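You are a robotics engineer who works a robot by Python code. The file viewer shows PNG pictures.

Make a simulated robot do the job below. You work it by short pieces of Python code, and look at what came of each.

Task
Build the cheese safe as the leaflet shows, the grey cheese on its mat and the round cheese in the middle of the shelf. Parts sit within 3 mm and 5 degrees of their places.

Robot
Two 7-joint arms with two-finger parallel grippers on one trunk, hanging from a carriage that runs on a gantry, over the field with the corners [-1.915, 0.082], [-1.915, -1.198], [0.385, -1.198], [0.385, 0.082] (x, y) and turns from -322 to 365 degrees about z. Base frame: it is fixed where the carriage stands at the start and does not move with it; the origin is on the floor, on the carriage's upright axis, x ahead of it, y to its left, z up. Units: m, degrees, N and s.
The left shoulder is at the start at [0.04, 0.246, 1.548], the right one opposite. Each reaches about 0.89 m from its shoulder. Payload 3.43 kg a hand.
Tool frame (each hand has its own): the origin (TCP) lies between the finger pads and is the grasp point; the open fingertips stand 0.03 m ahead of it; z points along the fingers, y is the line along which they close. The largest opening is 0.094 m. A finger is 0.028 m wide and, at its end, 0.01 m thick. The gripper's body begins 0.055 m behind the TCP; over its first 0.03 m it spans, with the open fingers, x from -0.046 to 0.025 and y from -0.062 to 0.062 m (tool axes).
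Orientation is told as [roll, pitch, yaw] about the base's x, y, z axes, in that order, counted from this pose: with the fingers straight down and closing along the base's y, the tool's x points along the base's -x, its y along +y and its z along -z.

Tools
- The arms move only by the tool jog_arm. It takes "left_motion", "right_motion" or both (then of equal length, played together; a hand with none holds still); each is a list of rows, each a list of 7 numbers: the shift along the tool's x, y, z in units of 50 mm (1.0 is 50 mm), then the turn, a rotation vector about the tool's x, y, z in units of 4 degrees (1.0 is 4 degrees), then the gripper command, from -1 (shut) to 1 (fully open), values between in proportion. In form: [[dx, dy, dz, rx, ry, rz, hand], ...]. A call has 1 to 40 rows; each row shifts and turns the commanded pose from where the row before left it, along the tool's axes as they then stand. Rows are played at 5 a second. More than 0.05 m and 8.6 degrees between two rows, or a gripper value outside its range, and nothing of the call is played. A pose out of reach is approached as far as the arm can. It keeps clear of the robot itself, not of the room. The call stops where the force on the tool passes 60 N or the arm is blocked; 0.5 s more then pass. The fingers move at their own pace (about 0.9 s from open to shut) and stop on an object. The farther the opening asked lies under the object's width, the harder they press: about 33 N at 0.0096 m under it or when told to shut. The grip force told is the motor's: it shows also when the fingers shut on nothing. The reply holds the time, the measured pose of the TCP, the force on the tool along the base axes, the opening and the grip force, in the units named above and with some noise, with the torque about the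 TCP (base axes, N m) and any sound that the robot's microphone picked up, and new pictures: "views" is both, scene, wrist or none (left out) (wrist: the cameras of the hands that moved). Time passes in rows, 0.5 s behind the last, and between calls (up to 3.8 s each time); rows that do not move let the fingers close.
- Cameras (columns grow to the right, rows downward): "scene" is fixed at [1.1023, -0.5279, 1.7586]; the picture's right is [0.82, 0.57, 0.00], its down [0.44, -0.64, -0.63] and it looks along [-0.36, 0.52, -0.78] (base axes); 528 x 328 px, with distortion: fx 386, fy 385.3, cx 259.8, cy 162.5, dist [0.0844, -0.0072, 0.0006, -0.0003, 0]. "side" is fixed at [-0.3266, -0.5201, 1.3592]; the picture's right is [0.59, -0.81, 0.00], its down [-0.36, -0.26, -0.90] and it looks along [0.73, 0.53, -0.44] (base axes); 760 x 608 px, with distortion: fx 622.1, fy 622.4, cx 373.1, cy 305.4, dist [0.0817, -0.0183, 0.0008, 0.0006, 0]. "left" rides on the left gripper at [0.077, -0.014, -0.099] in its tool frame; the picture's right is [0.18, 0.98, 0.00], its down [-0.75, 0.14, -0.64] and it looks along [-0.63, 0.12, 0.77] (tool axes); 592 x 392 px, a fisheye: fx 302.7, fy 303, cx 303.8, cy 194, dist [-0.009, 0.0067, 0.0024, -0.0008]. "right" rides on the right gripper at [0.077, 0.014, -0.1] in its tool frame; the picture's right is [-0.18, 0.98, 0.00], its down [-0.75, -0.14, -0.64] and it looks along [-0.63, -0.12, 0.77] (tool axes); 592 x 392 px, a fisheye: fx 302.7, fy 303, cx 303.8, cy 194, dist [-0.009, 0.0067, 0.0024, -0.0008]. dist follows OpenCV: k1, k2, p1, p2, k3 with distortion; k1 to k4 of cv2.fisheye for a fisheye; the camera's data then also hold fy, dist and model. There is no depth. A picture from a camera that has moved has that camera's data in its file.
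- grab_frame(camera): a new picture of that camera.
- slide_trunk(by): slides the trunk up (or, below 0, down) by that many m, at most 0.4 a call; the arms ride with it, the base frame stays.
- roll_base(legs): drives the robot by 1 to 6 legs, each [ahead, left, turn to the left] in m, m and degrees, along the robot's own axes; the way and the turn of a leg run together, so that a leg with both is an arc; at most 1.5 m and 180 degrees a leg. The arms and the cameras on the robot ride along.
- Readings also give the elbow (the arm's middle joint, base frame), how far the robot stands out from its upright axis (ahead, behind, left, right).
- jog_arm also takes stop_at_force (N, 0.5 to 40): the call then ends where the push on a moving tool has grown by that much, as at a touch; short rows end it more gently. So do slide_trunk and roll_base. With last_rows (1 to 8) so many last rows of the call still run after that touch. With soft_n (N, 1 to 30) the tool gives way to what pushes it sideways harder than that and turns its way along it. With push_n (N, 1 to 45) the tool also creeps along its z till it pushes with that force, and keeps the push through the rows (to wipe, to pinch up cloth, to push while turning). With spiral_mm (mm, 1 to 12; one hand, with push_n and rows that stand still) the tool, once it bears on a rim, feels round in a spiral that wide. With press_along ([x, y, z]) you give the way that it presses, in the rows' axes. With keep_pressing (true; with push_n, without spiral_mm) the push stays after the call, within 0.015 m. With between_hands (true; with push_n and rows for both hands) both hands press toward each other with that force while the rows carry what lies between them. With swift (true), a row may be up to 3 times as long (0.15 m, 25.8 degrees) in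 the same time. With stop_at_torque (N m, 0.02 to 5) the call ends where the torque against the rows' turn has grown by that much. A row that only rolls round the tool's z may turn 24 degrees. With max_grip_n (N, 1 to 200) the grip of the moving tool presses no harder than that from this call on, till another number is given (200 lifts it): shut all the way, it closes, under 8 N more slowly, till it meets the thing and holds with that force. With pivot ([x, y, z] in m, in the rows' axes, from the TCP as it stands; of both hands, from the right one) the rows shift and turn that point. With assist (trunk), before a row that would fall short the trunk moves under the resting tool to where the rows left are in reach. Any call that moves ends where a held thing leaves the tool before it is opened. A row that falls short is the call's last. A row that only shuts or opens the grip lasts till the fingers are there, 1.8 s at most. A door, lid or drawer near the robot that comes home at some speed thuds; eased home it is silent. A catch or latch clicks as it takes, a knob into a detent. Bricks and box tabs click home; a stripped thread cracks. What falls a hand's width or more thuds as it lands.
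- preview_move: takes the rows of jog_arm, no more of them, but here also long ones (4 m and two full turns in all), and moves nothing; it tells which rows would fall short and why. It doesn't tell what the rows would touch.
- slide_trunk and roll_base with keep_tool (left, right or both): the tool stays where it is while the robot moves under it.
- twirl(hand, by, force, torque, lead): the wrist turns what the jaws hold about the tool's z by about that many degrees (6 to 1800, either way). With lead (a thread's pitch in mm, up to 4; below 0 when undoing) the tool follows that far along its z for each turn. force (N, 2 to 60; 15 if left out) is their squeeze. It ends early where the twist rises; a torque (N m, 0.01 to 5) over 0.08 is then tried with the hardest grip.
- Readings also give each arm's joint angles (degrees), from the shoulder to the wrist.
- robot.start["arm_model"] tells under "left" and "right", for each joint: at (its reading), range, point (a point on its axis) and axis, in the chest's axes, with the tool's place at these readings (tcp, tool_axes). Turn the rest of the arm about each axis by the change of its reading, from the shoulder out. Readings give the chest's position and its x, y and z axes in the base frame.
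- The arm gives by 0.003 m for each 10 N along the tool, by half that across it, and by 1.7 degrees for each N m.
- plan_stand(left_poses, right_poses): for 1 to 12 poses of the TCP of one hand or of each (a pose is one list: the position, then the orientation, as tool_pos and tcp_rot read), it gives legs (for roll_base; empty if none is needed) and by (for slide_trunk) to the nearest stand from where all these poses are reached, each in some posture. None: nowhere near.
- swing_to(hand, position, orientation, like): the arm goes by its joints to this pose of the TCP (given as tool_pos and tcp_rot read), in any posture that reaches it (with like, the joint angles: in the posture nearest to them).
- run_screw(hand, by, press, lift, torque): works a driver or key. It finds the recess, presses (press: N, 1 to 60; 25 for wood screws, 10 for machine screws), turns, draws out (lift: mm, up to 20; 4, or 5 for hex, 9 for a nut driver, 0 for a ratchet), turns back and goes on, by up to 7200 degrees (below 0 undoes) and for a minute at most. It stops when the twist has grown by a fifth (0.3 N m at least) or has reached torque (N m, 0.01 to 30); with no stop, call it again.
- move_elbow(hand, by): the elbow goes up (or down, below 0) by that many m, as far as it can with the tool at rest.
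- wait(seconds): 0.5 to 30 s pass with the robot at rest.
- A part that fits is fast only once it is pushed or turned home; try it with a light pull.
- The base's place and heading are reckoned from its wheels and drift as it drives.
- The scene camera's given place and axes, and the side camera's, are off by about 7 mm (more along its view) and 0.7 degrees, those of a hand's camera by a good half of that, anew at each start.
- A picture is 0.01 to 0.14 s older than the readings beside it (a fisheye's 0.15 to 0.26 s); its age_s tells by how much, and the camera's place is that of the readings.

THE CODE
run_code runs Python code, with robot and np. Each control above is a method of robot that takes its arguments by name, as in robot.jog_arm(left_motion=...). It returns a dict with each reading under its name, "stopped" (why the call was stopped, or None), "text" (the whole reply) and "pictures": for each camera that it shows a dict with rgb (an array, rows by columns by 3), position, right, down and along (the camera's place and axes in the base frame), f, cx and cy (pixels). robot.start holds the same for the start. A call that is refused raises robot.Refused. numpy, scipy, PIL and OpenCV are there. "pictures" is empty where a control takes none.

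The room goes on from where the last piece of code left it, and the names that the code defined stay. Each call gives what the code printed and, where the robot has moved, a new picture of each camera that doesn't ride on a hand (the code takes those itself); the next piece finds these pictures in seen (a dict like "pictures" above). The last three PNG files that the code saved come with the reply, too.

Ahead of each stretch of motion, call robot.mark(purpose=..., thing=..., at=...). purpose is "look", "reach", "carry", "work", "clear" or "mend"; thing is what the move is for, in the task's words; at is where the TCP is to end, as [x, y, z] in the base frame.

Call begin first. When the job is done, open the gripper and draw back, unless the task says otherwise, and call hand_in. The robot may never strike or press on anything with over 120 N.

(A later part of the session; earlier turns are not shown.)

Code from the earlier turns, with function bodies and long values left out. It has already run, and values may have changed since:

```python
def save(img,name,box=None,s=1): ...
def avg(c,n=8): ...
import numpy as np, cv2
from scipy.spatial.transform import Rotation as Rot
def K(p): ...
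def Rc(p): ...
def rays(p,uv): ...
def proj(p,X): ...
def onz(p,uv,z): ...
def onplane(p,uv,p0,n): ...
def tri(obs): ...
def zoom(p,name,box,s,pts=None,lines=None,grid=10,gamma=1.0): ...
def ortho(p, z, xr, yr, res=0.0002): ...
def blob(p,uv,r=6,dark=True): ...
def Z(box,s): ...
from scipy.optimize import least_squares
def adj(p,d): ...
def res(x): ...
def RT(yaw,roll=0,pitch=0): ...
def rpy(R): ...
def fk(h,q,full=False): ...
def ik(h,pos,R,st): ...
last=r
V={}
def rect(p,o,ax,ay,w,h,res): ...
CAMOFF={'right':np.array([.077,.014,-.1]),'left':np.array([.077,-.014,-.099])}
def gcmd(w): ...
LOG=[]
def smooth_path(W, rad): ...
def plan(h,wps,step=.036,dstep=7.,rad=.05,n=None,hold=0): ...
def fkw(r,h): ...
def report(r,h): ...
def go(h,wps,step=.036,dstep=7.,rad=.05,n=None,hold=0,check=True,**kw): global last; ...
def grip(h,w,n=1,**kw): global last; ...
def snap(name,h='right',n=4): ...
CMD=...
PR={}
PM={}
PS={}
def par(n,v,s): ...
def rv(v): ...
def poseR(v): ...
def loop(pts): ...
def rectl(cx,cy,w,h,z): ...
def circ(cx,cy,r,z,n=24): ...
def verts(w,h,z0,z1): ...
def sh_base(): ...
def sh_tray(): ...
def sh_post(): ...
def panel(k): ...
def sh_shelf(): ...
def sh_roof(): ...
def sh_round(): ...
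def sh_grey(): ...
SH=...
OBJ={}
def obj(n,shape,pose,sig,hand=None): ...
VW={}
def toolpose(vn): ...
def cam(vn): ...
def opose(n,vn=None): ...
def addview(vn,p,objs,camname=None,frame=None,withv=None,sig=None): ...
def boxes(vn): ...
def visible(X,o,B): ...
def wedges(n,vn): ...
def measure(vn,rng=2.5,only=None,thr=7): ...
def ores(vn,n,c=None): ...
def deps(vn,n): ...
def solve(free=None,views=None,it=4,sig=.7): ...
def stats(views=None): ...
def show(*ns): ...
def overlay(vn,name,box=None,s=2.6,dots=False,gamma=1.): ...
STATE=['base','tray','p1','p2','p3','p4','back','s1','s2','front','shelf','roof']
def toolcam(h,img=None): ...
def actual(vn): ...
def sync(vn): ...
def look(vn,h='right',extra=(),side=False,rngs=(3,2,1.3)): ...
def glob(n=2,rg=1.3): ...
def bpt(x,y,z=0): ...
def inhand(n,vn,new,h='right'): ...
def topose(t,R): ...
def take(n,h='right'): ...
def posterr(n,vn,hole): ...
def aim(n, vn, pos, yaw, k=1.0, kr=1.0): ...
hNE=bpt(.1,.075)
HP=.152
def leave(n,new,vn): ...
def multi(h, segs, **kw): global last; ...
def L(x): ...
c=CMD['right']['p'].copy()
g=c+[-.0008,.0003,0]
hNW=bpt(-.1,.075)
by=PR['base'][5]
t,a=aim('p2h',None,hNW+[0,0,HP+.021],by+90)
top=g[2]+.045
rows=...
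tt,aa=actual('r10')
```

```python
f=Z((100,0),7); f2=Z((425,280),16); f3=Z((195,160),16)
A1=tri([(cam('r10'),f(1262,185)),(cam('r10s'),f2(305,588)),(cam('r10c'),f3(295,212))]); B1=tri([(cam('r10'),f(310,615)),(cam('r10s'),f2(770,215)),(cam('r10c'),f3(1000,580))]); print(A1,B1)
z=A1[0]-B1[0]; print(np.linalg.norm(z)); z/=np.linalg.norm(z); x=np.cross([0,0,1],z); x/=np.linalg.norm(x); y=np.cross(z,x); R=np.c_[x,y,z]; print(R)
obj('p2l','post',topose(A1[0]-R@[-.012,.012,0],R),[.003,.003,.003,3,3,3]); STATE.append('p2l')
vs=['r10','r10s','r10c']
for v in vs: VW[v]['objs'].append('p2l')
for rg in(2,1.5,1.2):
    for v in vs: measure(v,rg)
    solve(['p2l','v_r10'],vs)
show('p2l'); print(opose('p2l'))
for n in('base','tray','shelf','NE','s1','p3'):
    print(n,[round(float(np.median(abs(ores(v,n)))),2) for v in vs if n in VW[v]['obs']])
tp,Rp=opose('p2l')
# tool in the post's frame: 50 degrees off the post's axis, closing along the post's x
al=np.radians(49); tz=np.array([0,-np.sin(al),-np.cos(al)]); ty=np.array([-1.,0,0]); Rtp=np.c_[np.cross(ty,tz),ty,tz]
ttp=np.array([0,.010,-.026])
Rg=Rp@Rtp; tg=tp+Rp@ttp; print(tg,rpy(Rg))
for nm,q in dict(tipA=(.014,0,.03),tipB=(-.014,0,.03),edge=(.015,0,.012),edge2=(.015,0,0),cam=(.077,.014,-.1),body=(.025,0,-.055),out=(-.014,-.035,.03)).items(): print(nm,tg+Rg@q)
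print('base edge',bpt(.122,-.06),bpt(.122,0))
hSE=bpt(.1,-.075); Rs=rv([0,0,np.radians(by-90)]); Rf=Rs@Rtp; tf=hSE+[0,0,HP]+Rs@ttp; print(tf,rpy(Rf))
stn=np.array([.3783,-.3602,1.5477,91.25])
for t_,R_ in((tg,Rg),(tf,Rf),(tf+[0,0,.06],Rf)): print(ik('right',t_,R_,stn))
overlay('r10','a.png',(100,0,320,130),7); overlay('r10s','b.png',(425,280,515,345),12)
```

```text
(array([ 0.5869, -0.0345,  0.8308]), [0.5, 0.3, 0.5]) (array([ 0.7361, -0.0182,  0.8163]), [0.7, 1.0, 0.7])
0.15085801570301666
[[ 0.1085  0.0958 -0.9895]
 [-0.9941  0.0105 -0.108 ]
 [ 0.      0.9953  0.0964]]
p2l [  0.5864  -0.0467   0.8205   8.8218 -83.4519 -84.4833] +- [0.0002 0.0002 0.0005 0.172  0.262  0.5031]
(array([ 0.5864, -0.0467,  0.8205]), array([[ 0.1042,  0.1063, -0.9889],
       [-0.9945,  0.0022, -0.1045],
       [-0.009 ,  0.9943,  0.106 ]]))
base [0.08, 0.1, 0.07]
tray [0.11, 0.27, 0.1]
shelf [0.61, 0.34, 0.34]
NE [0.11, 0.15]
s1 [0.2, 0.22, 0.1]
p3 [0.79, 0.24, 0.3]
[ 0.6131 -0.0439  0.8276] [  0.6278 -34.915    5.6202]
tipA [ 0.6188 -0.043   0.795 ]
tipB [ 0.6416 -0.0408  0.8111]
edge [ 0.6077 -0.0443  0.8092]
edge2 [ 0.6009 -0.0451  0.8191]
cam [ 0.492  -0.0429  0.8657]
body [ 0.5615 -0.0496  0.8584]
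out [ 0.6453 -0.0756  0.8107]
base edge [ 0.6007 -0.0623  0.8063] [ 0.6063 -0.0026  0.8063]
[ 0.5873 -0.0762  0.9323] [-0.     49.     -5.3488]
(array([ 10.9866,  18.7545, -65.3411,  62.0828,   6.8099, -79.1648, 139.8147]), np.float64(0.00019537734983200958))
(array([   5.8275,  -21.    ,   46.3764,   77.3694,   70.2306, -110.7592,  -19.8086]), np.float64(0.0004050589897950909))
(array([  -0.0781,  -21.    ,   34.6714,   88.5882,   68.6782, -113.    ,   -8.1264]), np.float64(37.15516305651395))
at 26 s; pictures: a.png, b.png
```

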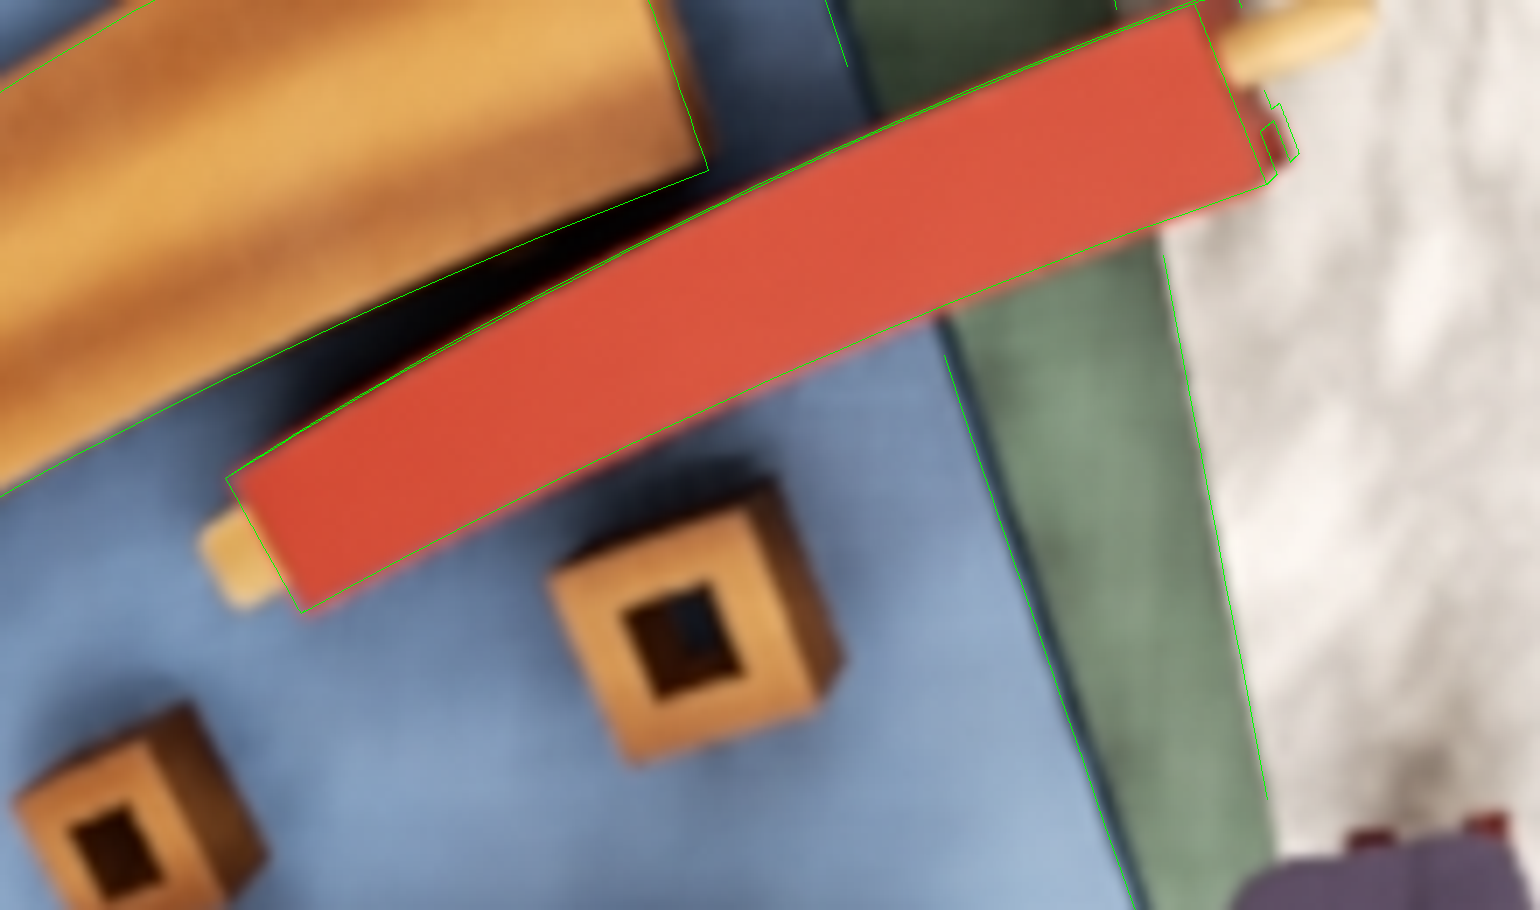

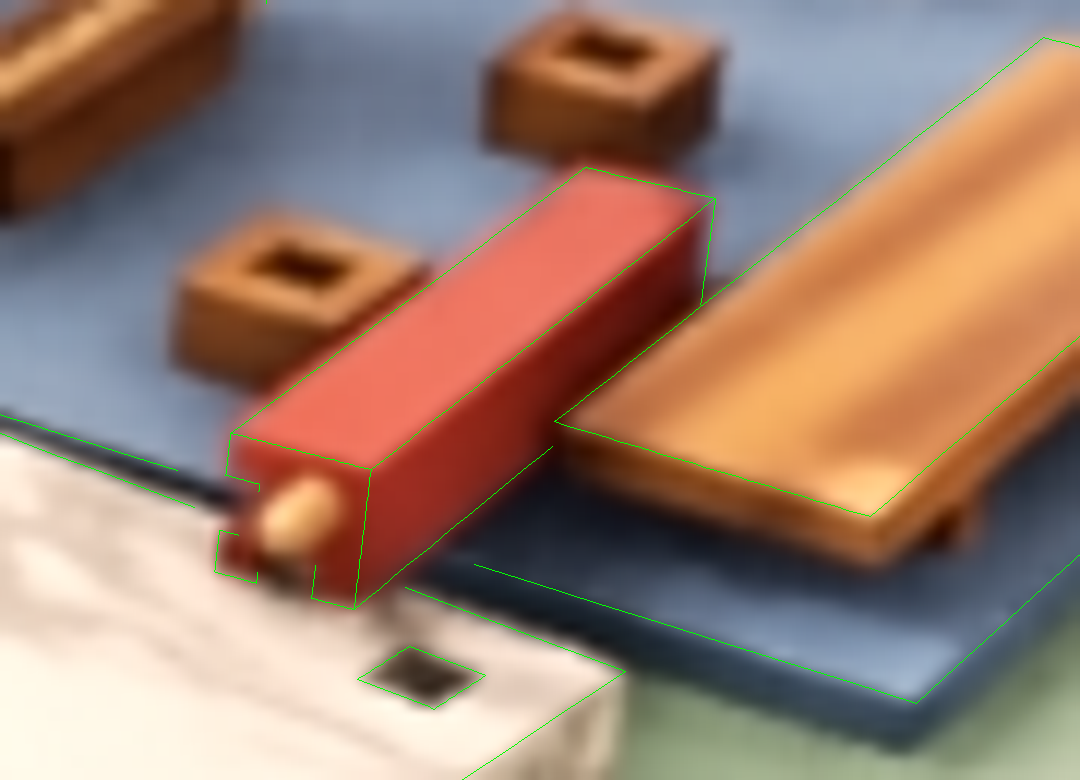

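```python
def ik2(h,pos,R,st,j2):
    Rb=Rot.from_euler('z',st[3],degrees=True).as_matrix(); pl=Rb.T@(np.array(pos)-st[:3]); Rl=Rb.T@R
    q0=np.array([0,j2,-j2,80,0,-80,60.])
    def f(q):
        p,Rq=fk(h,q); return np.r_[(p-pl)*1000,Rot.from_matrix(Rq@Rl.T).as_rotvec()*300,q[1]-j2]
    s=least_squares(f,q0); return np.round(s.x),round(float(np.linalg.norm(s.fun)),1)
for ald in(39,):
    al=np.radians(ald); tz=np.array([0,-np.sin(al),-np.cos(al)]); Rtp=np.c_[np.cross(ty,tz),ty,tz]
    Rg=Rp@Rtp; Rf=Rs@Rtp
    for nm,t_,R_ in(('grasp',tg,Rg),('final',tf,Rf),('final+4',tf+[0,0,.04],Rf),('out',tf-Rf[:,2]*.07,Rf)):
        print(nm,rpy(R_))
        for j2 in(-20,0,15,30,45,60): print('   ',ik2('right',t_,R_,stn,j2))
```

```text
grasp [  0.7269 -44.9143   5.4663]
    (array([ 13., -20.,   6.,  24.,  67., -10.,  53.]), 0.0)
    (array([ 10.,  -0., -60.,  36.,  57., -69.,  93.]), 0.0)
    (array([ 17.,  14., -75.,  53.,  -6., -85., 158.]), 0.7)
    (array([ 17.,  15., -75.,  55.,  -6., -85., 158.]), 15.2)
    (array([ 17.,  16., -74.,  56.,  -6., -85., 158.]), 29.6)
    (array([ 17.,  17., -74.,  58.,  -7., -86., 158.]), 44.2)
final [ 0.     39.     -5.3488]
    (array([  35.,  -20.,  124.,   71., -111., -124.,  106.]), 0.0)
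    (array([  20.,   -6.,   71.,   45., -178., -100.,  212.]), 6.4)
    (array([  21.,   -4.,   71.,   38., -179., -103.,  213.]), 20.4)
    (array([  21.,   28.,  -84.,   50.,  161., -196.,   10.]), 1.8)
    (array([  21.,   20.,   98.,  -27., -158., -151.,  183.]), 26.1)
    (array([  22.,   30.,  -86.,   55.,  163., -194.,   13.]), 30.7)
final+4 [ 0.     39.     -5.3488]
    (array([  -5.,  -20.,   28.,   93.,   77., -111.,  -10.]), 0.0)
    (array([  -8.,    0.,    3.,   85.,  109., -132.,  -20.]), 0.0)
    (array([  -6.,   15.,  -18.,   80.,  124., -150.,  -15.]), 0.0)
    (array([   5.,   30.,  -49.,   74.,  142., -171.,   -2.]), 0.0)
    (array([  24.,   37.,  -88.,   70.,  164., -186.,   18.]), 8.6)
    (array([  24.,   37.,  -88.,   71.,  164., -186.,   19.]), 23.3)
out [ 0.     39.     -5.3488]
    (array([  -5.,  -20.,   35.,   98.,   59., -113.,    1.]), 0.0)
    (array([  -9.,   -0.,   10.,   90.,   98., -131.,  -15.]), 0.0)
    (array([  -9.,   15.,   -8.,   84.,  115., -148.,  -15.]), 0.0)
    (array([  -3.,   30.,  -32.,   79.,  132., -166.,   -8.]), 0.0)
    (array([  24.,   43.,  -88.,   72.,  163., -190.,   17.]), 2.5)
    (array([  24.,   43.,  -88.,   73.,  163., -190.,   17.]), 17.2)
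at 26 s; pictures: none, as the robot has not moved
```

```python
al=np.radians(44); tz=np.array([0,-np.sin(al),-np.cos(al)]); ty=np.array([1.,0,0]); Rtp=np.c_[np.cross(ty,tz),ty,tz]
ttp=np.array([0,.0105,-.026]); Rg=Rp@Rtp; tg=tp+Rp@ttp
hSW=bpt(-.1,-.075); Rs=rv([0,0,np.radians(by+180)]); Rf=Rs@Rtp; tf=hSW+[0,0,HP]+Rs@ttp
for nm,q in dict(tipA=(-.014,0,.03),tipB=(.014,.035,.03),edge=(-.015,0,.014),edge2=(-.015,0,0),cam=(.077,.014,-.1),body=(-.046,0,-.055)).items(): print(nm,tg+Rg@q)
for nm,t_,R_ in(('grasp',tg,Rg),('final',tf,Rf),('final+6',tf+[0,0,.06],Rf),('out',tf-Rf[:,2]*.07,Rf)):
    print(nm,t_,rpy(R_),ik('right',t_,R_,stn))
    for j2 in(-10,0,15,30): print('   ',ik2('right',t_,R_,stn,j2))
ag=rpy(Rg); ag[2]%=360; af=rpy(Rf)
keep=dict(CMD['right']); rows=[]
for s in [dict(wps=[([.572,-.05,.96],[0,12,135],.046),(tg-Rg[:,2]*.06,ag),(tg,ag)],n=14,rad=.02),dict(wps=[(tg+[0,0,.09],None),(tf+[0,0,.08],af),(tf,af)],n=24,rad=.03)]:
    rr,E=plan('right',**s); rows+=rr; CMD['right']={'p':E[:3].copy(),'a':E[3:6].copy(),'g':float(E[6])}
CMD['right']=keep
print(robot.preview_move(right_motion=rows)['text'])
```

```text
tipA [ 0.6216 -0.0428  0.7961]
tipB [ 0.6466 -0.0755  0.8138]
edge [ 0.6107 -0.044   0.8078]
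edge2 [ 0.6017 -0.045   0.8185]
cam [ 0.6097 -0.0595  0.9541]
body [ 0.543  -0.0514  0.8408]
grasp [ 0.6132 -0.0439  0.8281] [  -0.6711   39.9147 -174.4511] (array([ 14.1556,  16.9761, -70.515 ,  58.0998,   3.3103, -82.3248, -33.5335]), np.float64(0.00019587756251491156))
    (array([  17.,   -7.,    8.,   16., -133., -166.,   59.]), 62.7)
    (array([  40.,    0., -124.,   38.,  -66.,  -37.,   58.]), 0.0)
    (array([ 12.,  15., -69.,  56.,  21., -81., -51.]), 0.0)
    (array([ 16.,  18., -71.,  59., -10., -82., -21.]), 12.2)
final [ 0.3773 -0.067   0.9323] [  0.     -44.      84.6512] (array([-20.3048,  -4.7778, -48.242 ,  80.0895,  52.2915, -19.4354,   5.9418]), np.float64(0.0002784014039091524))
    (array([-25., -10., -40.,  81.,  46., -14.,  -1.]), 0.0)
    (array([-15.,  -0., -58.,  79.,  58., -26.,  13.]), 0.0)
    (array([  14.,    9., -102.,   76.,   71.,  -58.,   44.]), 5.9)
    (array([  14.,   10., -102.,   77.,   70.,  -58.,   44.]), 20.4)
final+6 [ 0.3773 -0.067   0.9923] [  0.     -44.      84.6512] (array([-25.8934,  -6.1675, -47.0327,  93.6669,  55.2621, -21.706 ,  -6.6497]), np.float64(0.00028717018752342285))
    (array([-29., -10., -42.,  94.,  51., -18., -11.]), 0.0)
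    (array([-19.,   0., -57.,  92.,  63., -28.,   0.]), 0.0)
    (array([ 10.,  10., -96.,  87.,  85., -56.,  21.]), 5.2)
    (array([ 10.,  11., -96.,  88.,  84., -56.,  22.]), 19.7)
out [ 0.3728 -0.1154  0.9827] [  0.     -44.      84.6512] (array([-30.5656,  -4.9946, -49.8192,  93.0116,  56.6508, -16.7735,  -4.2769]), np.float64(0.00029275712808632355))
    (array([-36., -10., -43.,  94.,  50., -12.,  -9.]), 0.0)
    (array([-24.,  -0., -59.,  92.,  64., -23.,   1.]), 0.0)
    (array([  2.,   9., -94.,  87.,  87., -48.,  18.]), 6.7)
    (array([  2.,   9., -94.,  87.,  86., -48.,  18.]), 21.3)
every row is in reach
at 26 s; pictures: scene, side
```

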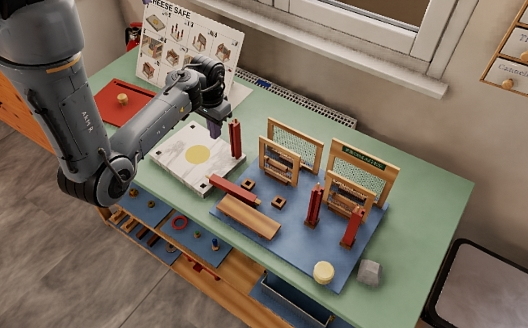

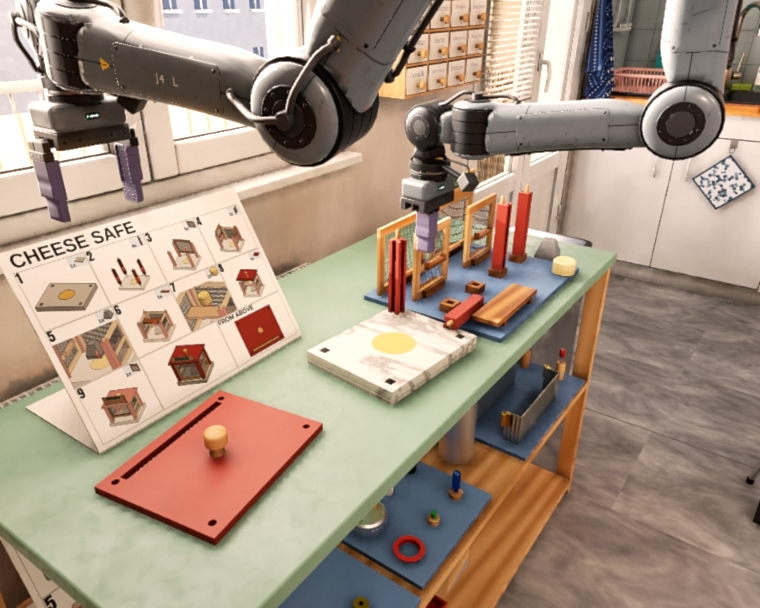

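```python
def boxpts(lo,hi,d=.006):
    ax=[np.linspace(lo[i],hi[i],max(2,int((hi[i]-lo[i])/d)+1)) for i in range(3)]
    G=np.stack(np.meshgrid(*ax,indexing='ij'),-1).reshape(-1,3); return G[(np.isclose(G,lo)|np.isclose(G,hi)).any(1)]
def handpts(h,o):
    o=o/2; cy=CAMOFF[h][1]
    B=[((-.014,o,0),(.014,o+.011,.03)),((-.014,-o-.011,0),(.014,-o,.03)),((-.015,o,-.055),(.015,o+.019,0)),((-.015,-o-.019,-.055),(.015,-o,0)),((-.046,-.063,-.115),(.025,.063,-.055)),((-.042,-.042,-.24),(.042,.042,-.115)),((.06,cy-.02,-.135),(.11,cy+.02,-.088))]
    return np.concatenate([boxpts(np.array(a),np.array(b),.005 if i<4 else .008) for i,(a,b) in enumerate(B)])
FIX={'table':(np.zeros(3),np.eye(3),np.array([-.2,-.16,.7]),np.array([1.25,.43,.7845])),
     'leaflet':(np.array([0,.19,.786]),Rot.from_euler('x',-29.3,degrees=True).as_matrix(),np.array([.02,0,0]),np.array([.44,.003,.3]))}
for i,x in enumerate((.685,.795,.905,1.015)): FIX['holder%d'%(i+1)]=(np.array([x,.0063,.7915]),np.eye(3),np.array([-.016,-.016,0]),np.array([.016,.016,.018]))
def clear(h,segs,lim=.03):
    keep=dict(CMD[h]); out={}
    B=[(n,)+opose(n)+(np.array(lo),np.array(hi)) for n in STATE if not OBJ[n][1] for lo,hi in SH[OBJ[n][0]]()[2]]+[(k,)+v for k,v in FIX.items()]
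    held=[]
    for n in STATE:
        if OBJ[n][1]==h:
            bx=SH[OBJ[n][0]]()[2]+([((-.0065,-.0065,-.168),(.0065,.0065,-.15))] if OBJ[n][0]=='post' else [])
            held=np.concatenate([boxpts(np.array(a),np.array(b)) for a,b in bx])@poseR(PR[n]).T+PR[n][:3]
    t=keep['p'].copy(); R=RT(keep['a'][2],keep['a'][0],keep['a'][1]); k=0
    for s in segs:
        rr,E=plan(h,**s); CMD[h]={'p':E[:3].copy(),'a':E[3:6].copy(),'g':float(E[6])}
        for r in rr:
            k+=1; assert np.linalg.norm(r[:3])<=1 and np.linalg.norm(r[3:6])*4<8.6,('row too long',k,r)
            hp=handpts(h,max((r[6]+1)*.047,last[h+'_opening'] if len(held) else 0))
            for f in(.5,1):
                t1=t+R@np.array(r[:3])*.05*f; R1=R@rv(np.radians(np.array(r[3:6])*4*f))
                for nm,Q in(('hand',hp),('held',held)):
                    if not len(Q): continue
                    X=Q@R1.T+t1
                    for n,tb,Rb,lo,hi in B:
                        a=(X-tb)@Rb; d=np.linalg.norm(np.maximum(0,np.maximum(lo-a,a-hi)),axis=1).min()
                        if d<lim and d<out.get((nm,n),(9,))[0]-1e-5: out[nm,n]=(d,k-1+f)
            t,R=t1,R1
    CMD[h]=keep; print('rows',k,'clearances:',', '.join('%s-%s %.0fmm@%g'%(a,b,d*1000,i) for (a,b),(d,i) in out.items())); return {k:v[0] for k,v in out.items()}
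segs=[dict(wps=[([.572,-.05,.96],[0,12,135],.046),(tg-Rg[:,2]*.05,ag)],rad=.03,hold=3)]
cl=clear('right',segs); assert min(cl.values())>.005
robot.mark(purpose='mend',thing='fallen second post',at=L(tg))
multi('right',segs)
look('r11',extra=['p2l'],side=False,rngs=(5,3,2,1.3)); overlay('r11','a.png',(0,0,592,300),2.7)
```

```text
rows 21 clearances: hand-p2l 12mm@18, hand-base 28mm@18
t 29.9 stop: None | cmd [ 0.5813 -0.0476  0.8665] [ -0.6711  39.9147 185.5489] | d(mm) [ 1.3 -0.1  0.1] [-0.4, 39.9, -174.2] F [0.4, 0.7, -0.5] T [-0.02, -0.03, 0.01] open 0.0458 0.1
   q [15.0, 18.4, -68.0, 67.6, -16.9, -90.8, -16.5] chest z 1.5477 ['left_mean force: [0.17, 0.19, -0.32]', 'right_mean force: [-0.33, -0.25, -0.21]', "right joints allow a turn about the tool's z of: [290.0, -250.0]"]
r11 cam-cmd [ 1.7 -0.5 -0.9] read-cmd [ 1.3 -0.1  0.1] fk-cmd [0.7 0.3 0.2] rpy [  -0.33   39.82 -174.13]
r11 241 med 0.31 | 
actual [ 0.5818 -0.0486  0.8663] [  -0.36   39.87 -174.21] minus cmd [ 0.5 -1.  -0.2] dv [-0.8 -0.9  0. ] [ 0.03 -0.04 -0.06]
p2l [  0.5858  -0.0468   0.8228   8.7427 -86.4083 -86.059 ] +- [0.0002 0.0002 0.0011 0.1693 0.6184 0.4214]
at 30 s; pictures: scene, side, a.png
```

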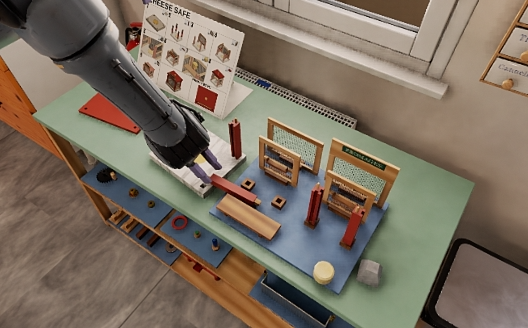

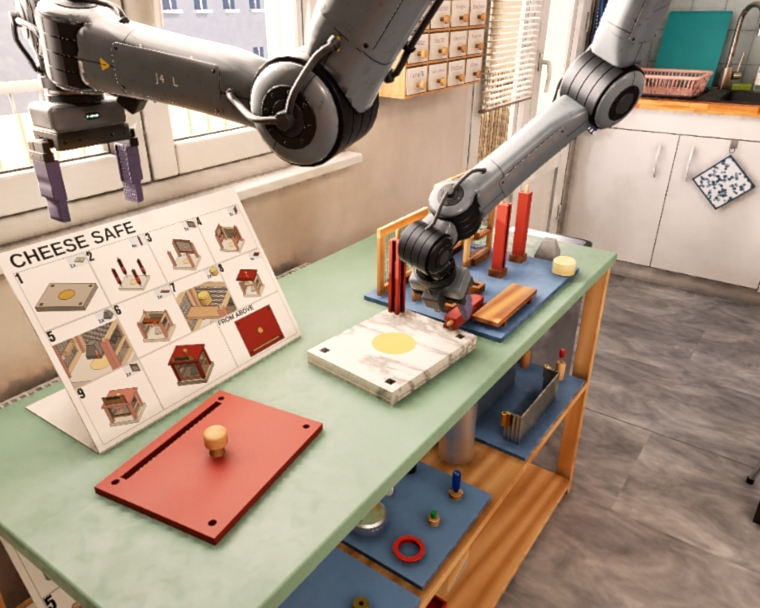

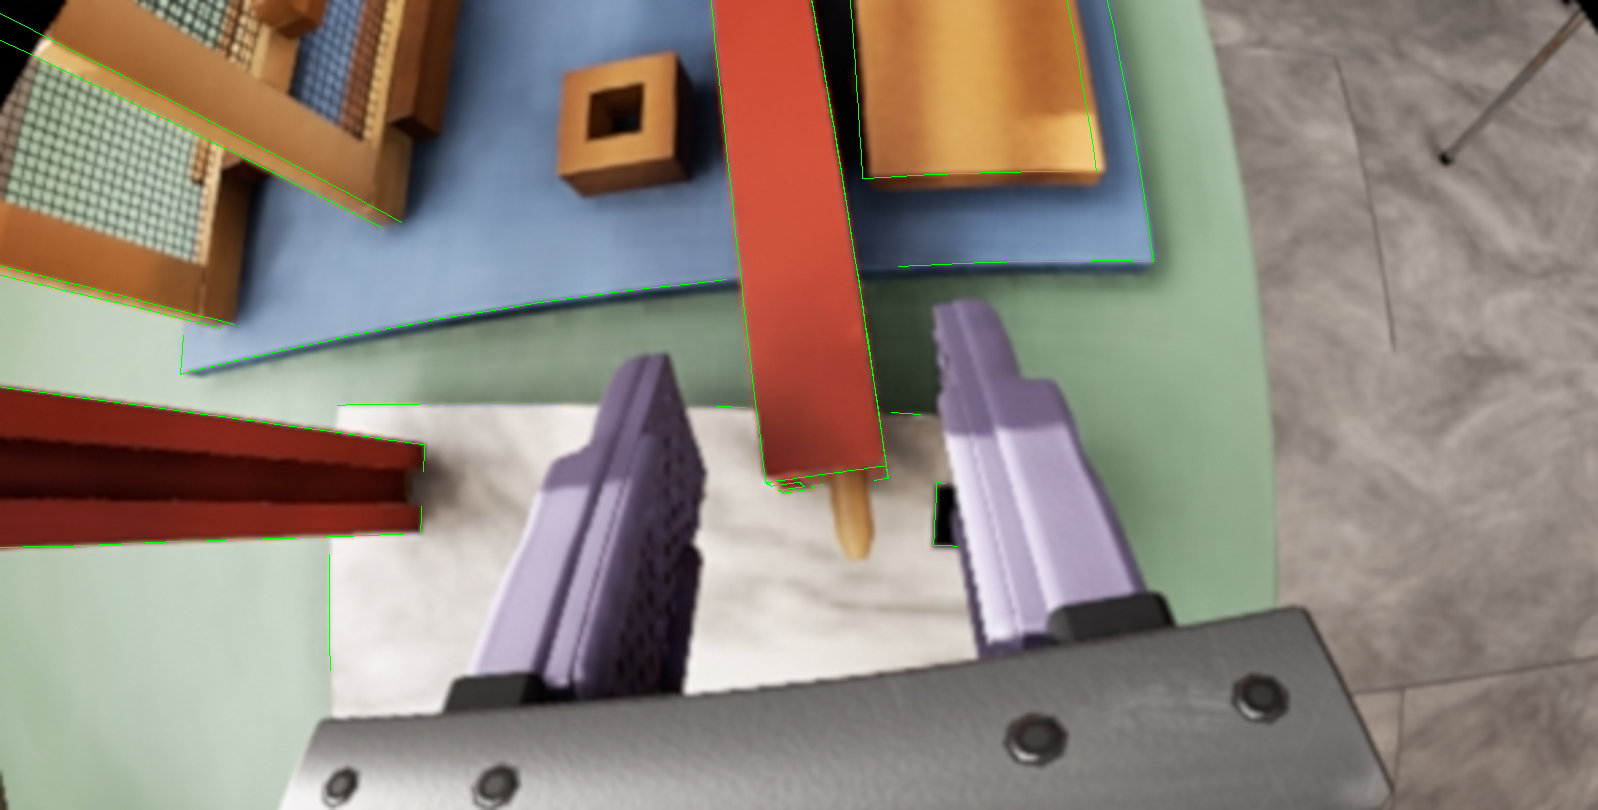

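```python
PR['p2l']=topose(tp,Rp)
obj('shelf2','shelf',PR['shelf']+[0,-.001,0,0,0,0],PS['shelf']); STATE[STATE.index('shelf')]='shelf2'
for v in('r10','r10s','r10c','r11'):
    o=VW[v]['objs']; o[o.index('shelf')]='shelf2'; VW[v]['obs'].pop('shelf',None)
glob(2,1.5); show('he_right','base','p2l','shelf2','NE'); print(actual('r11'))
tp,Rp=opose('p2l'); tg=tp+Rp@ttp; print(tg,rpy(Rp@Rtp))
tg[2]=max(tg[2],.828)
segs=[dict(wps=[(tg+[0,.0005,0],ag,.04)],step=.015,hold=1)]
clear('right',segs); r=multi('right',segs,stop_at_force=8)
assert not r['stopped']
grip('right',0,n=2)
look('r12',extra=[]); overlay('r12','a.png',(0,0,592,300),2.7)
```

```text
scene0 725 med 0.11 | side0 1018 med 0.14 | l0 370 med 0.15 | r0 346 med 0.17 | r2 746 med 0.18 | r1 187 med 0.22 | scene2 695 med 0.12 | side2 1005 med 0.14 | r3 607 med 0.2 | r4 507 med 0.14 | r4s 958 med 0.13 | r5 454 med 0.14 | r5s 936 med 0.13 | r6 456 med 0.14 | r6s 945 med 0.13 | r7 404 med 0.15 | r7s 883 med 0.12 | r8 408 med 0.14 | r9 416 med 0.22 | r9s 897 med 0.13 | r10 567 med 0.17 | r10s 876 med 0.12 | r10c 831 med 0.11 | r11 265 med 0.21 | 
he_right [-0.0025  0.0013  0.0014 -0.142  -0.0513 -0.1168] +- [0.0003 0.0002 0.0004 0.0275 0.0387 0.0786]
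base [ 0.4848  0.0092  0.8059  0.      0.     -5.3343] +- [0.0003 0.0004 0.0005 0.     0.     0.0818]
p2l [  0.5867  -0.0462   0.8202   8.8186 -83.5034 -84.9076] +- [0.0003 0.0004 0.0007 0.1558 0.2342 0.3491]
shelf2 [ 0.7504 -0.084   0.8115  0.      0.      0.3266] +- [0.0004 0.0004 0.0005 0.     0.     0.1306]
NE [ 0.5915  0.0747  0.9581  0.126   0.0003 -4.8935] +- [0.0003 0.0004 0.0005 0.1306 0.1035 0.4731]
(array([ 0.5825, -0.048 ,  0.8663]), array([  -0.3621,   39.8524, -174.1625]))
[ 0.6136 -0.0435  0.8279] [  -1.2146   39.9606 -174.85  ]
rows 7 clearances: hand-base 4mm@6, hand-p2l 8mm@6, hand-shelf2 11mm@6, hand-table 11mm@6, hand-tray 14mm@6, hand-holder1 29mm@6
t 32.6 stop: None | cmd [ 0.6136 -0.043   0.828 ] [ -0.6711  39.9147 185.5489] | d(mm) [-0.6  1.6 -1.2] [-0.2, 39.9, -174.3] F [0.0, 0.2, -0.3] T [0.01, 0.0, 0.01] open 0.0397 0.0
   q [17.1, 17.0, -71.3, 56.7, -15.2, -81.6, -16.6] chest z 1.5477 ["right joints allow a turn about the tool's z of: [260.0, -240.0]"]
t 33.6 stop: None | cmd [ 0.6136 -0.043   0.828 ] [ -0.6711  39.9147 185.5489] | d(mm) [-0.6  1.6 -1.3] [-0.2, 39.9, -174.3] F [0.2, 1.0, 0.7] T [0.01, -0.01, -0.02] open 0.0274 33.0
   q [17.1, 17.0, -71.3, 56.6, -15.2, -81.7, -16.6] chest z 1.5477 ['left_mean force: [-0.1, 0.02, 0.08]', 'right_mean force: [0.03, -0.04, -0.1]', "right joints allow a turn about the tool's z of: [260.0, -240.0]"]
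r12 cam-cmd [-0.6  1.8  0.1] read-cmd [-0.6  1.6 -1.3] fk-cmd [ 0.2  0.1 -0.7] rpy [  -0.4    39.87 -174.34]
r12 169 med 0.27 | 
actual [ 0.6132 -0.0425  0.8273] [  -0.41   39.9  -174.25] minus cmd [-0.3  0.5 -0.7] dv [-0.  -0.7 -0.1] [ 0.01 -0.03  0.09]
at 34 s; pictures: scene, side, a.png
```

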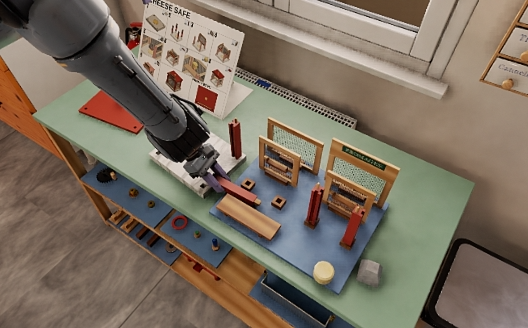

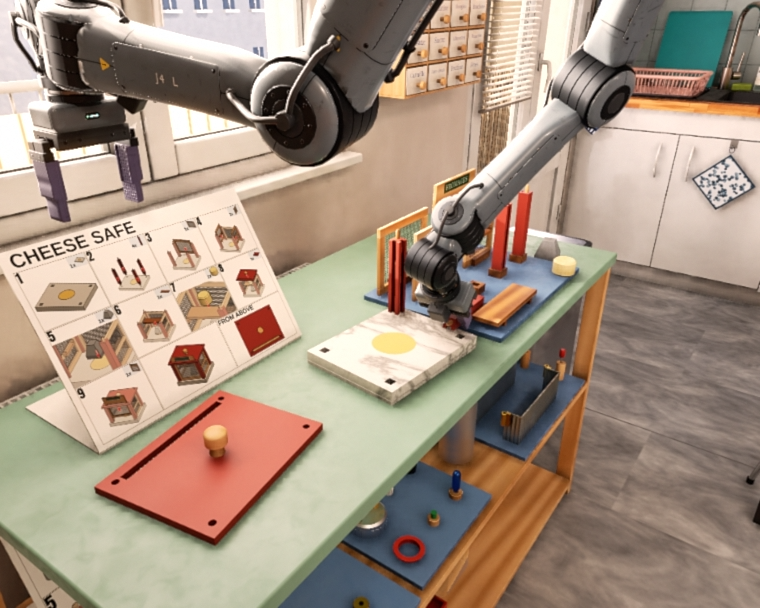

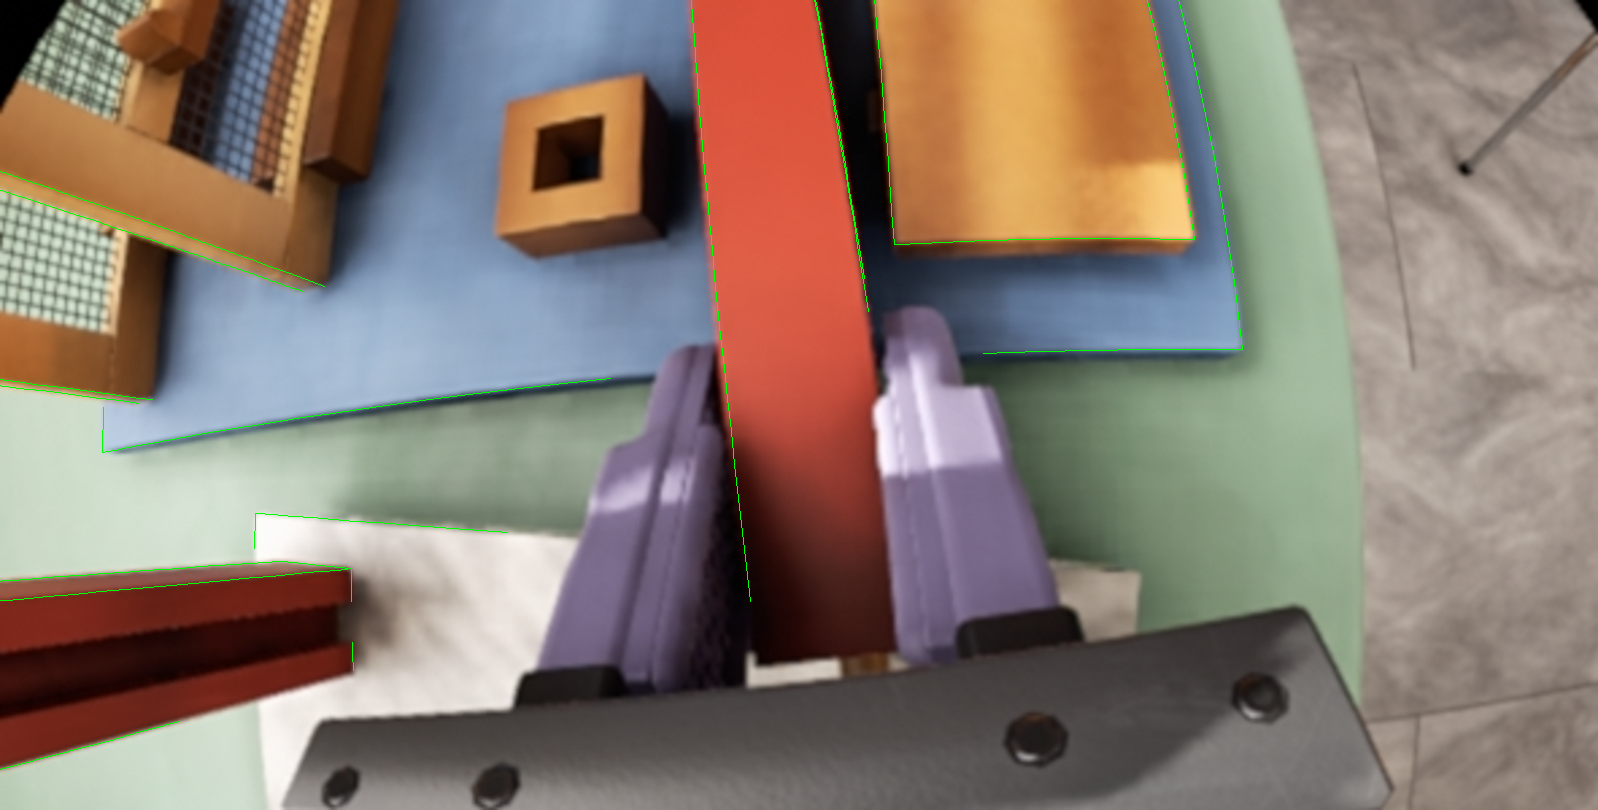

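```python
def fz(vn,box,s,o,gamma=.6):
    tc=toolcam('right',V[vn]['rgb']); Ls=[]
    for sg in(-1,1):
        for x in(-.014,.014): Ls.append(([x,sg*o/2,.0295],[x,sg*o/2,-.04]))
        for z in(.0295,0): Ls.append(([-.014,sg*o/2,z],[.014,sg*o/2,z]))
    return zoom(tc,None,box,s,lines=Ls,grid=10,gamma=gamma)
fz('r11',(160,100,430,275),5.8,.0458).save('a.png'); fz('r4',(190,100,400,275),7,.0276).save('b.png')
zoom(V['r12'],'c.png',(190,100,400,275),7,gamma=.6)
```

```text
at 34 s; pictures: a.png, b.png, c.png
```

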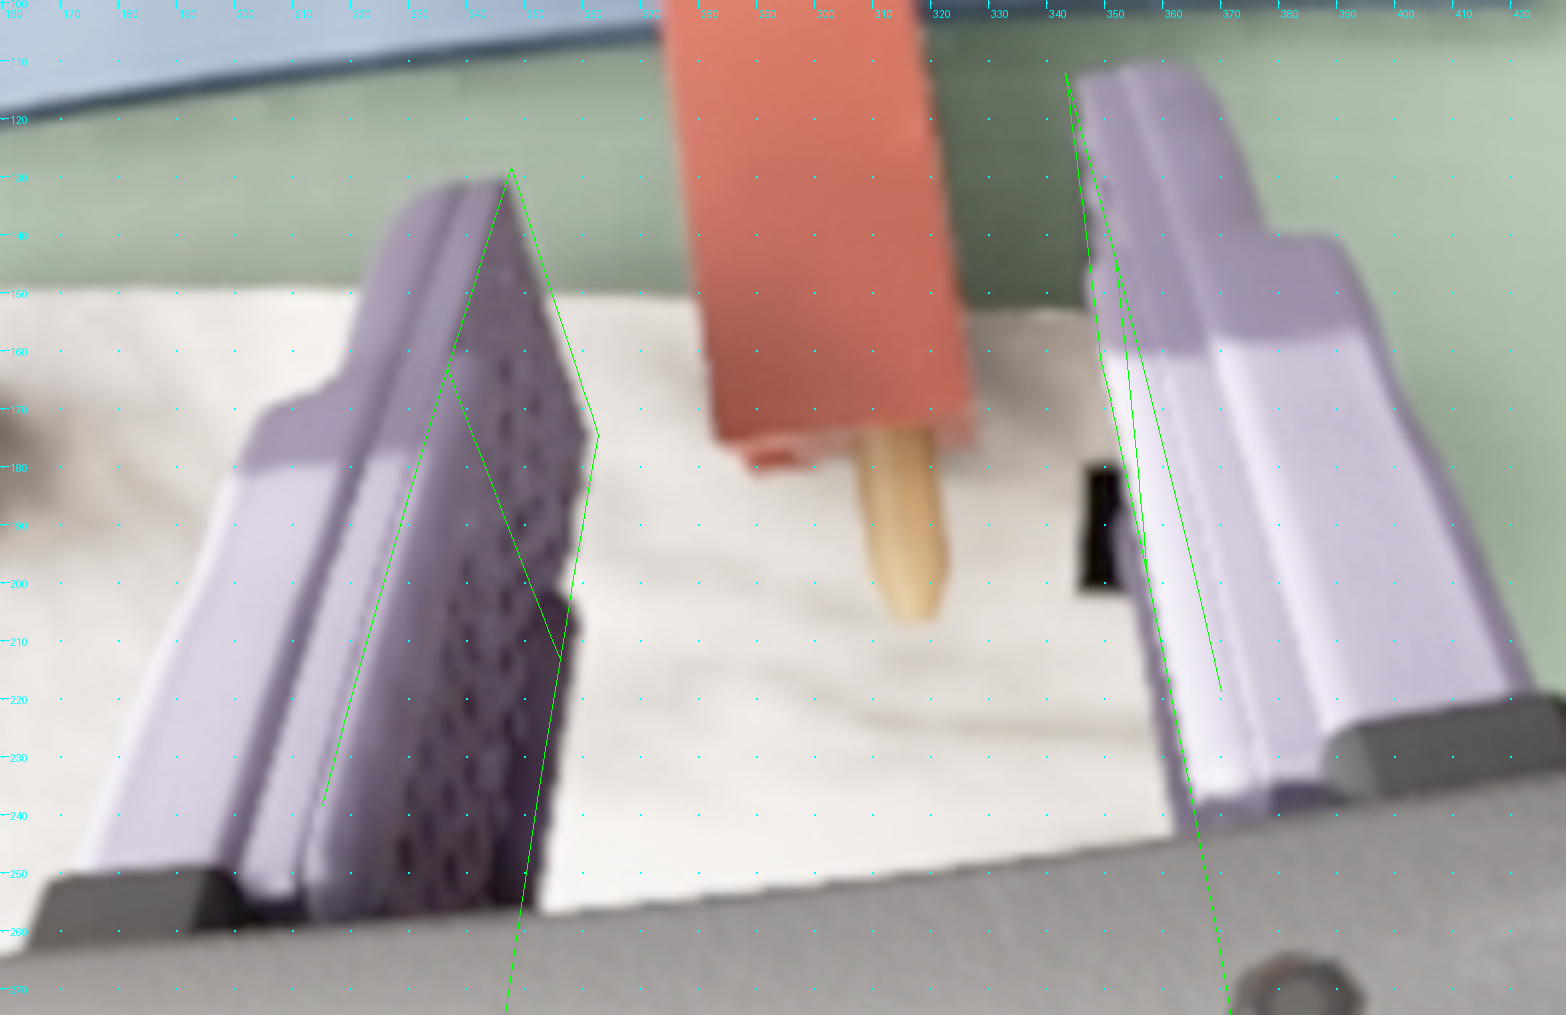

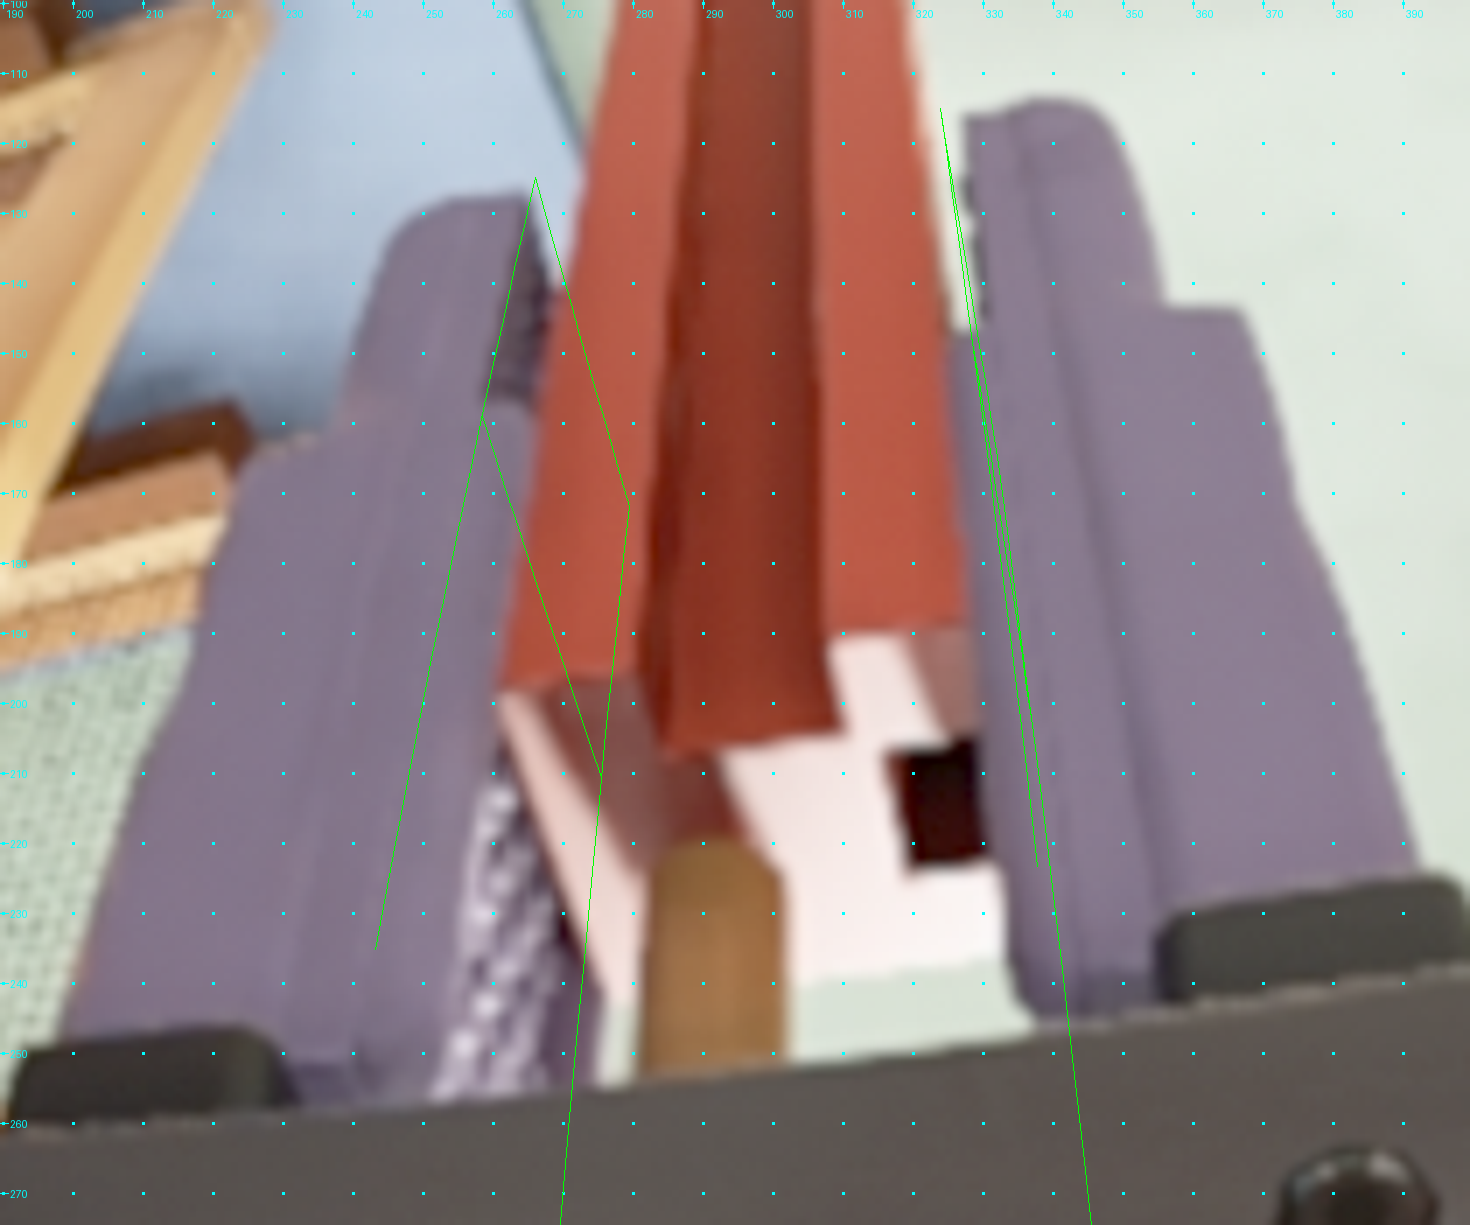

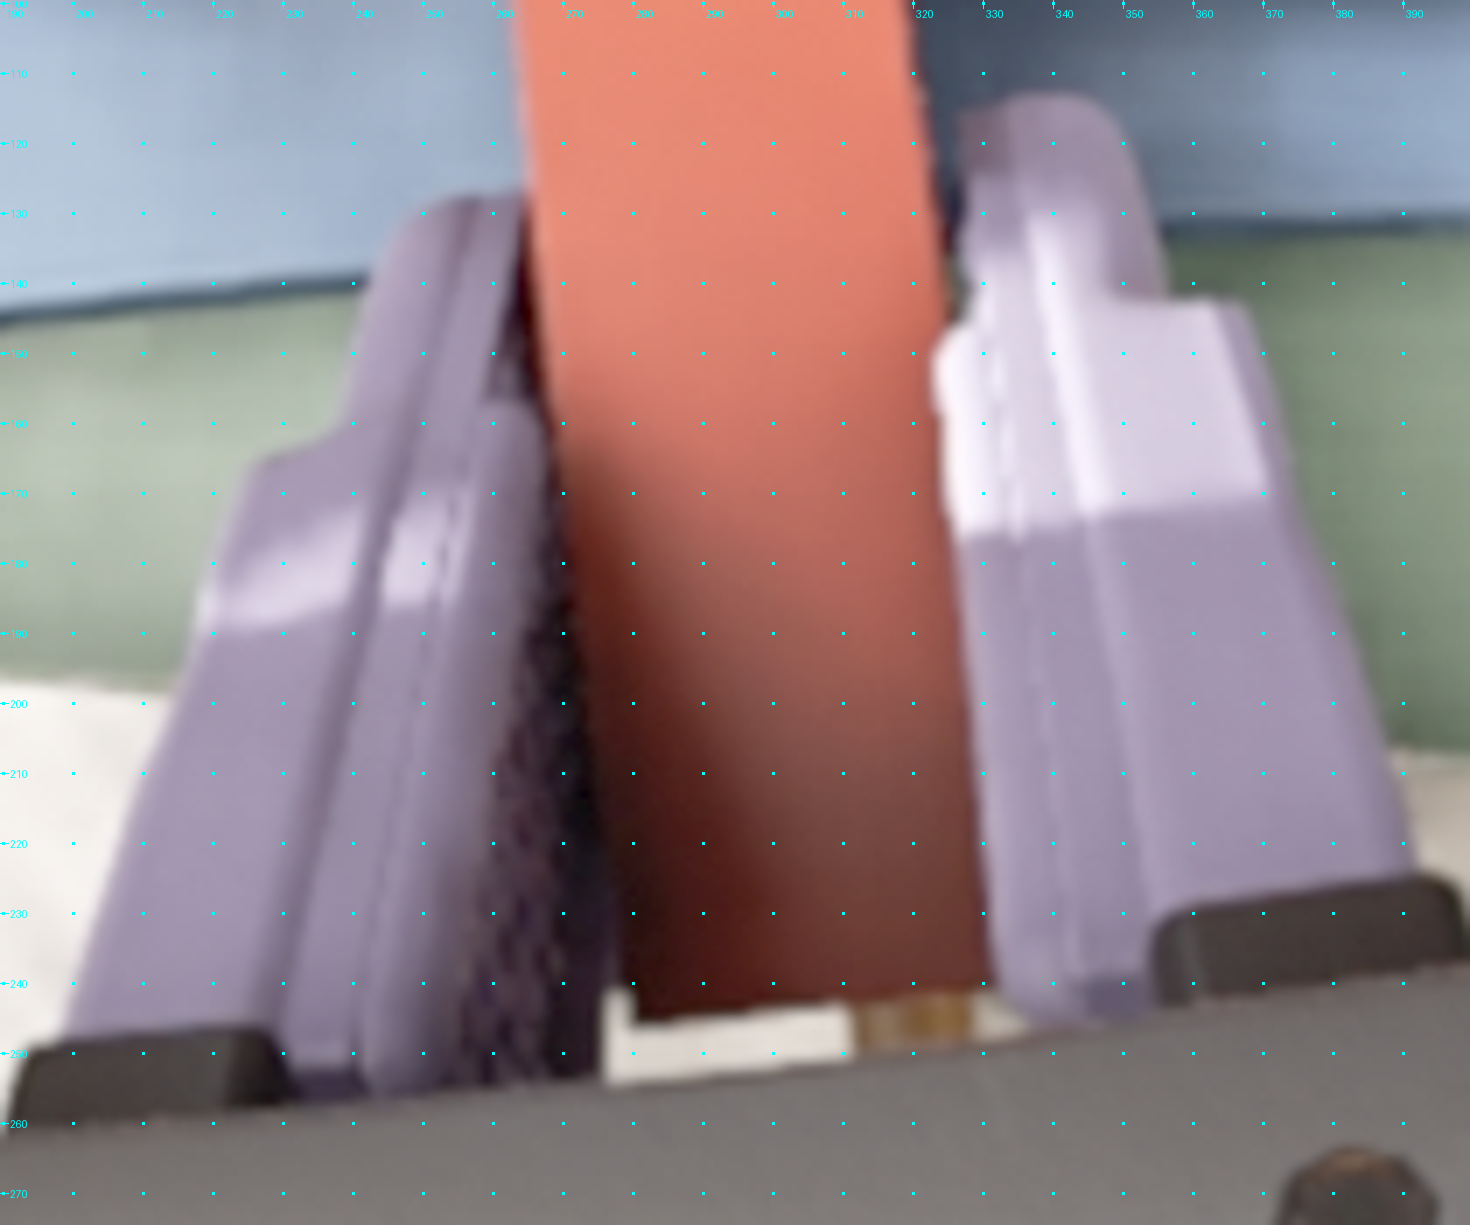

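```python
tc=toolcam('right')
for nm,uv,y in [('R near rib',(348,146),.022),('R far rib',(352.5,186),.022),('L far rib',(256.5,202),-.022),('R near r4',(326,147.5),.013),('L near r4',(262,157),-.013),('R near r12',(324.5,147.5),.0125),('L tip near',(246.5,130.3),-.0235),('L tip far',(260.5,175),-.0235),('R tip',(344.5,112.7),.0235),('R tip r4',(327,116),.0145),('L tip r4',(264.5,126.7),-.0145)]:
    print(nm,onplane(tc,uv,[0,y,0],[0,1,0])[0]*1000,'| x fixed',onplane(tc,uv,[(.0115 if 'tip' not in nm else .014)*(-1 if 'far' in nm else 1),0,0],[1,0,0])[0]*1000)
```

```text
R near rib [ 6.7559 22.     10.8732] | x fixed [11.5    21.5317  3.2053]
R far rib [-15.1662  22.      10.8055] | x fixed [-11.5     21.7266   6.3312]
L far rib [-10.2814 -22.       3.3257] | x fixed [-11.5    -22.5363   4.7912]
R near r4 [15.7592 13.     -2.4586] | x fixed [11.5    12.8324  4.5139]
L near r4 [ 12.7687 -13.       3.0877] | x fixed [ 11.5    -13.5818   5.178 ]
R near r12 [16.8653 12.5    -4.1119] | x fixed [11.5    12.2383  4.686 ]
L tip near [ 13.6064 -23.5     28.5448] | x fixed [ 14.     -23.2492  27.7229]
L tip far [-12.6732 -23.5     27.4737] | x fixed [-14.     -24.0907  29.3929]
R tip [13.277  23.5    30.1353] | x fixed [14.     23.4033 28.6148]
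R tip r4 [-303.1167   14.5     690.8372] | x fixed [14.     15.1817 27.866 ]
L tip r4 [ 13.6993 -14.5     28.4744] | x fixed [ 14.     -14.3526  27.8459]
at 34 s; pictures: none, as the robot has not moved
```

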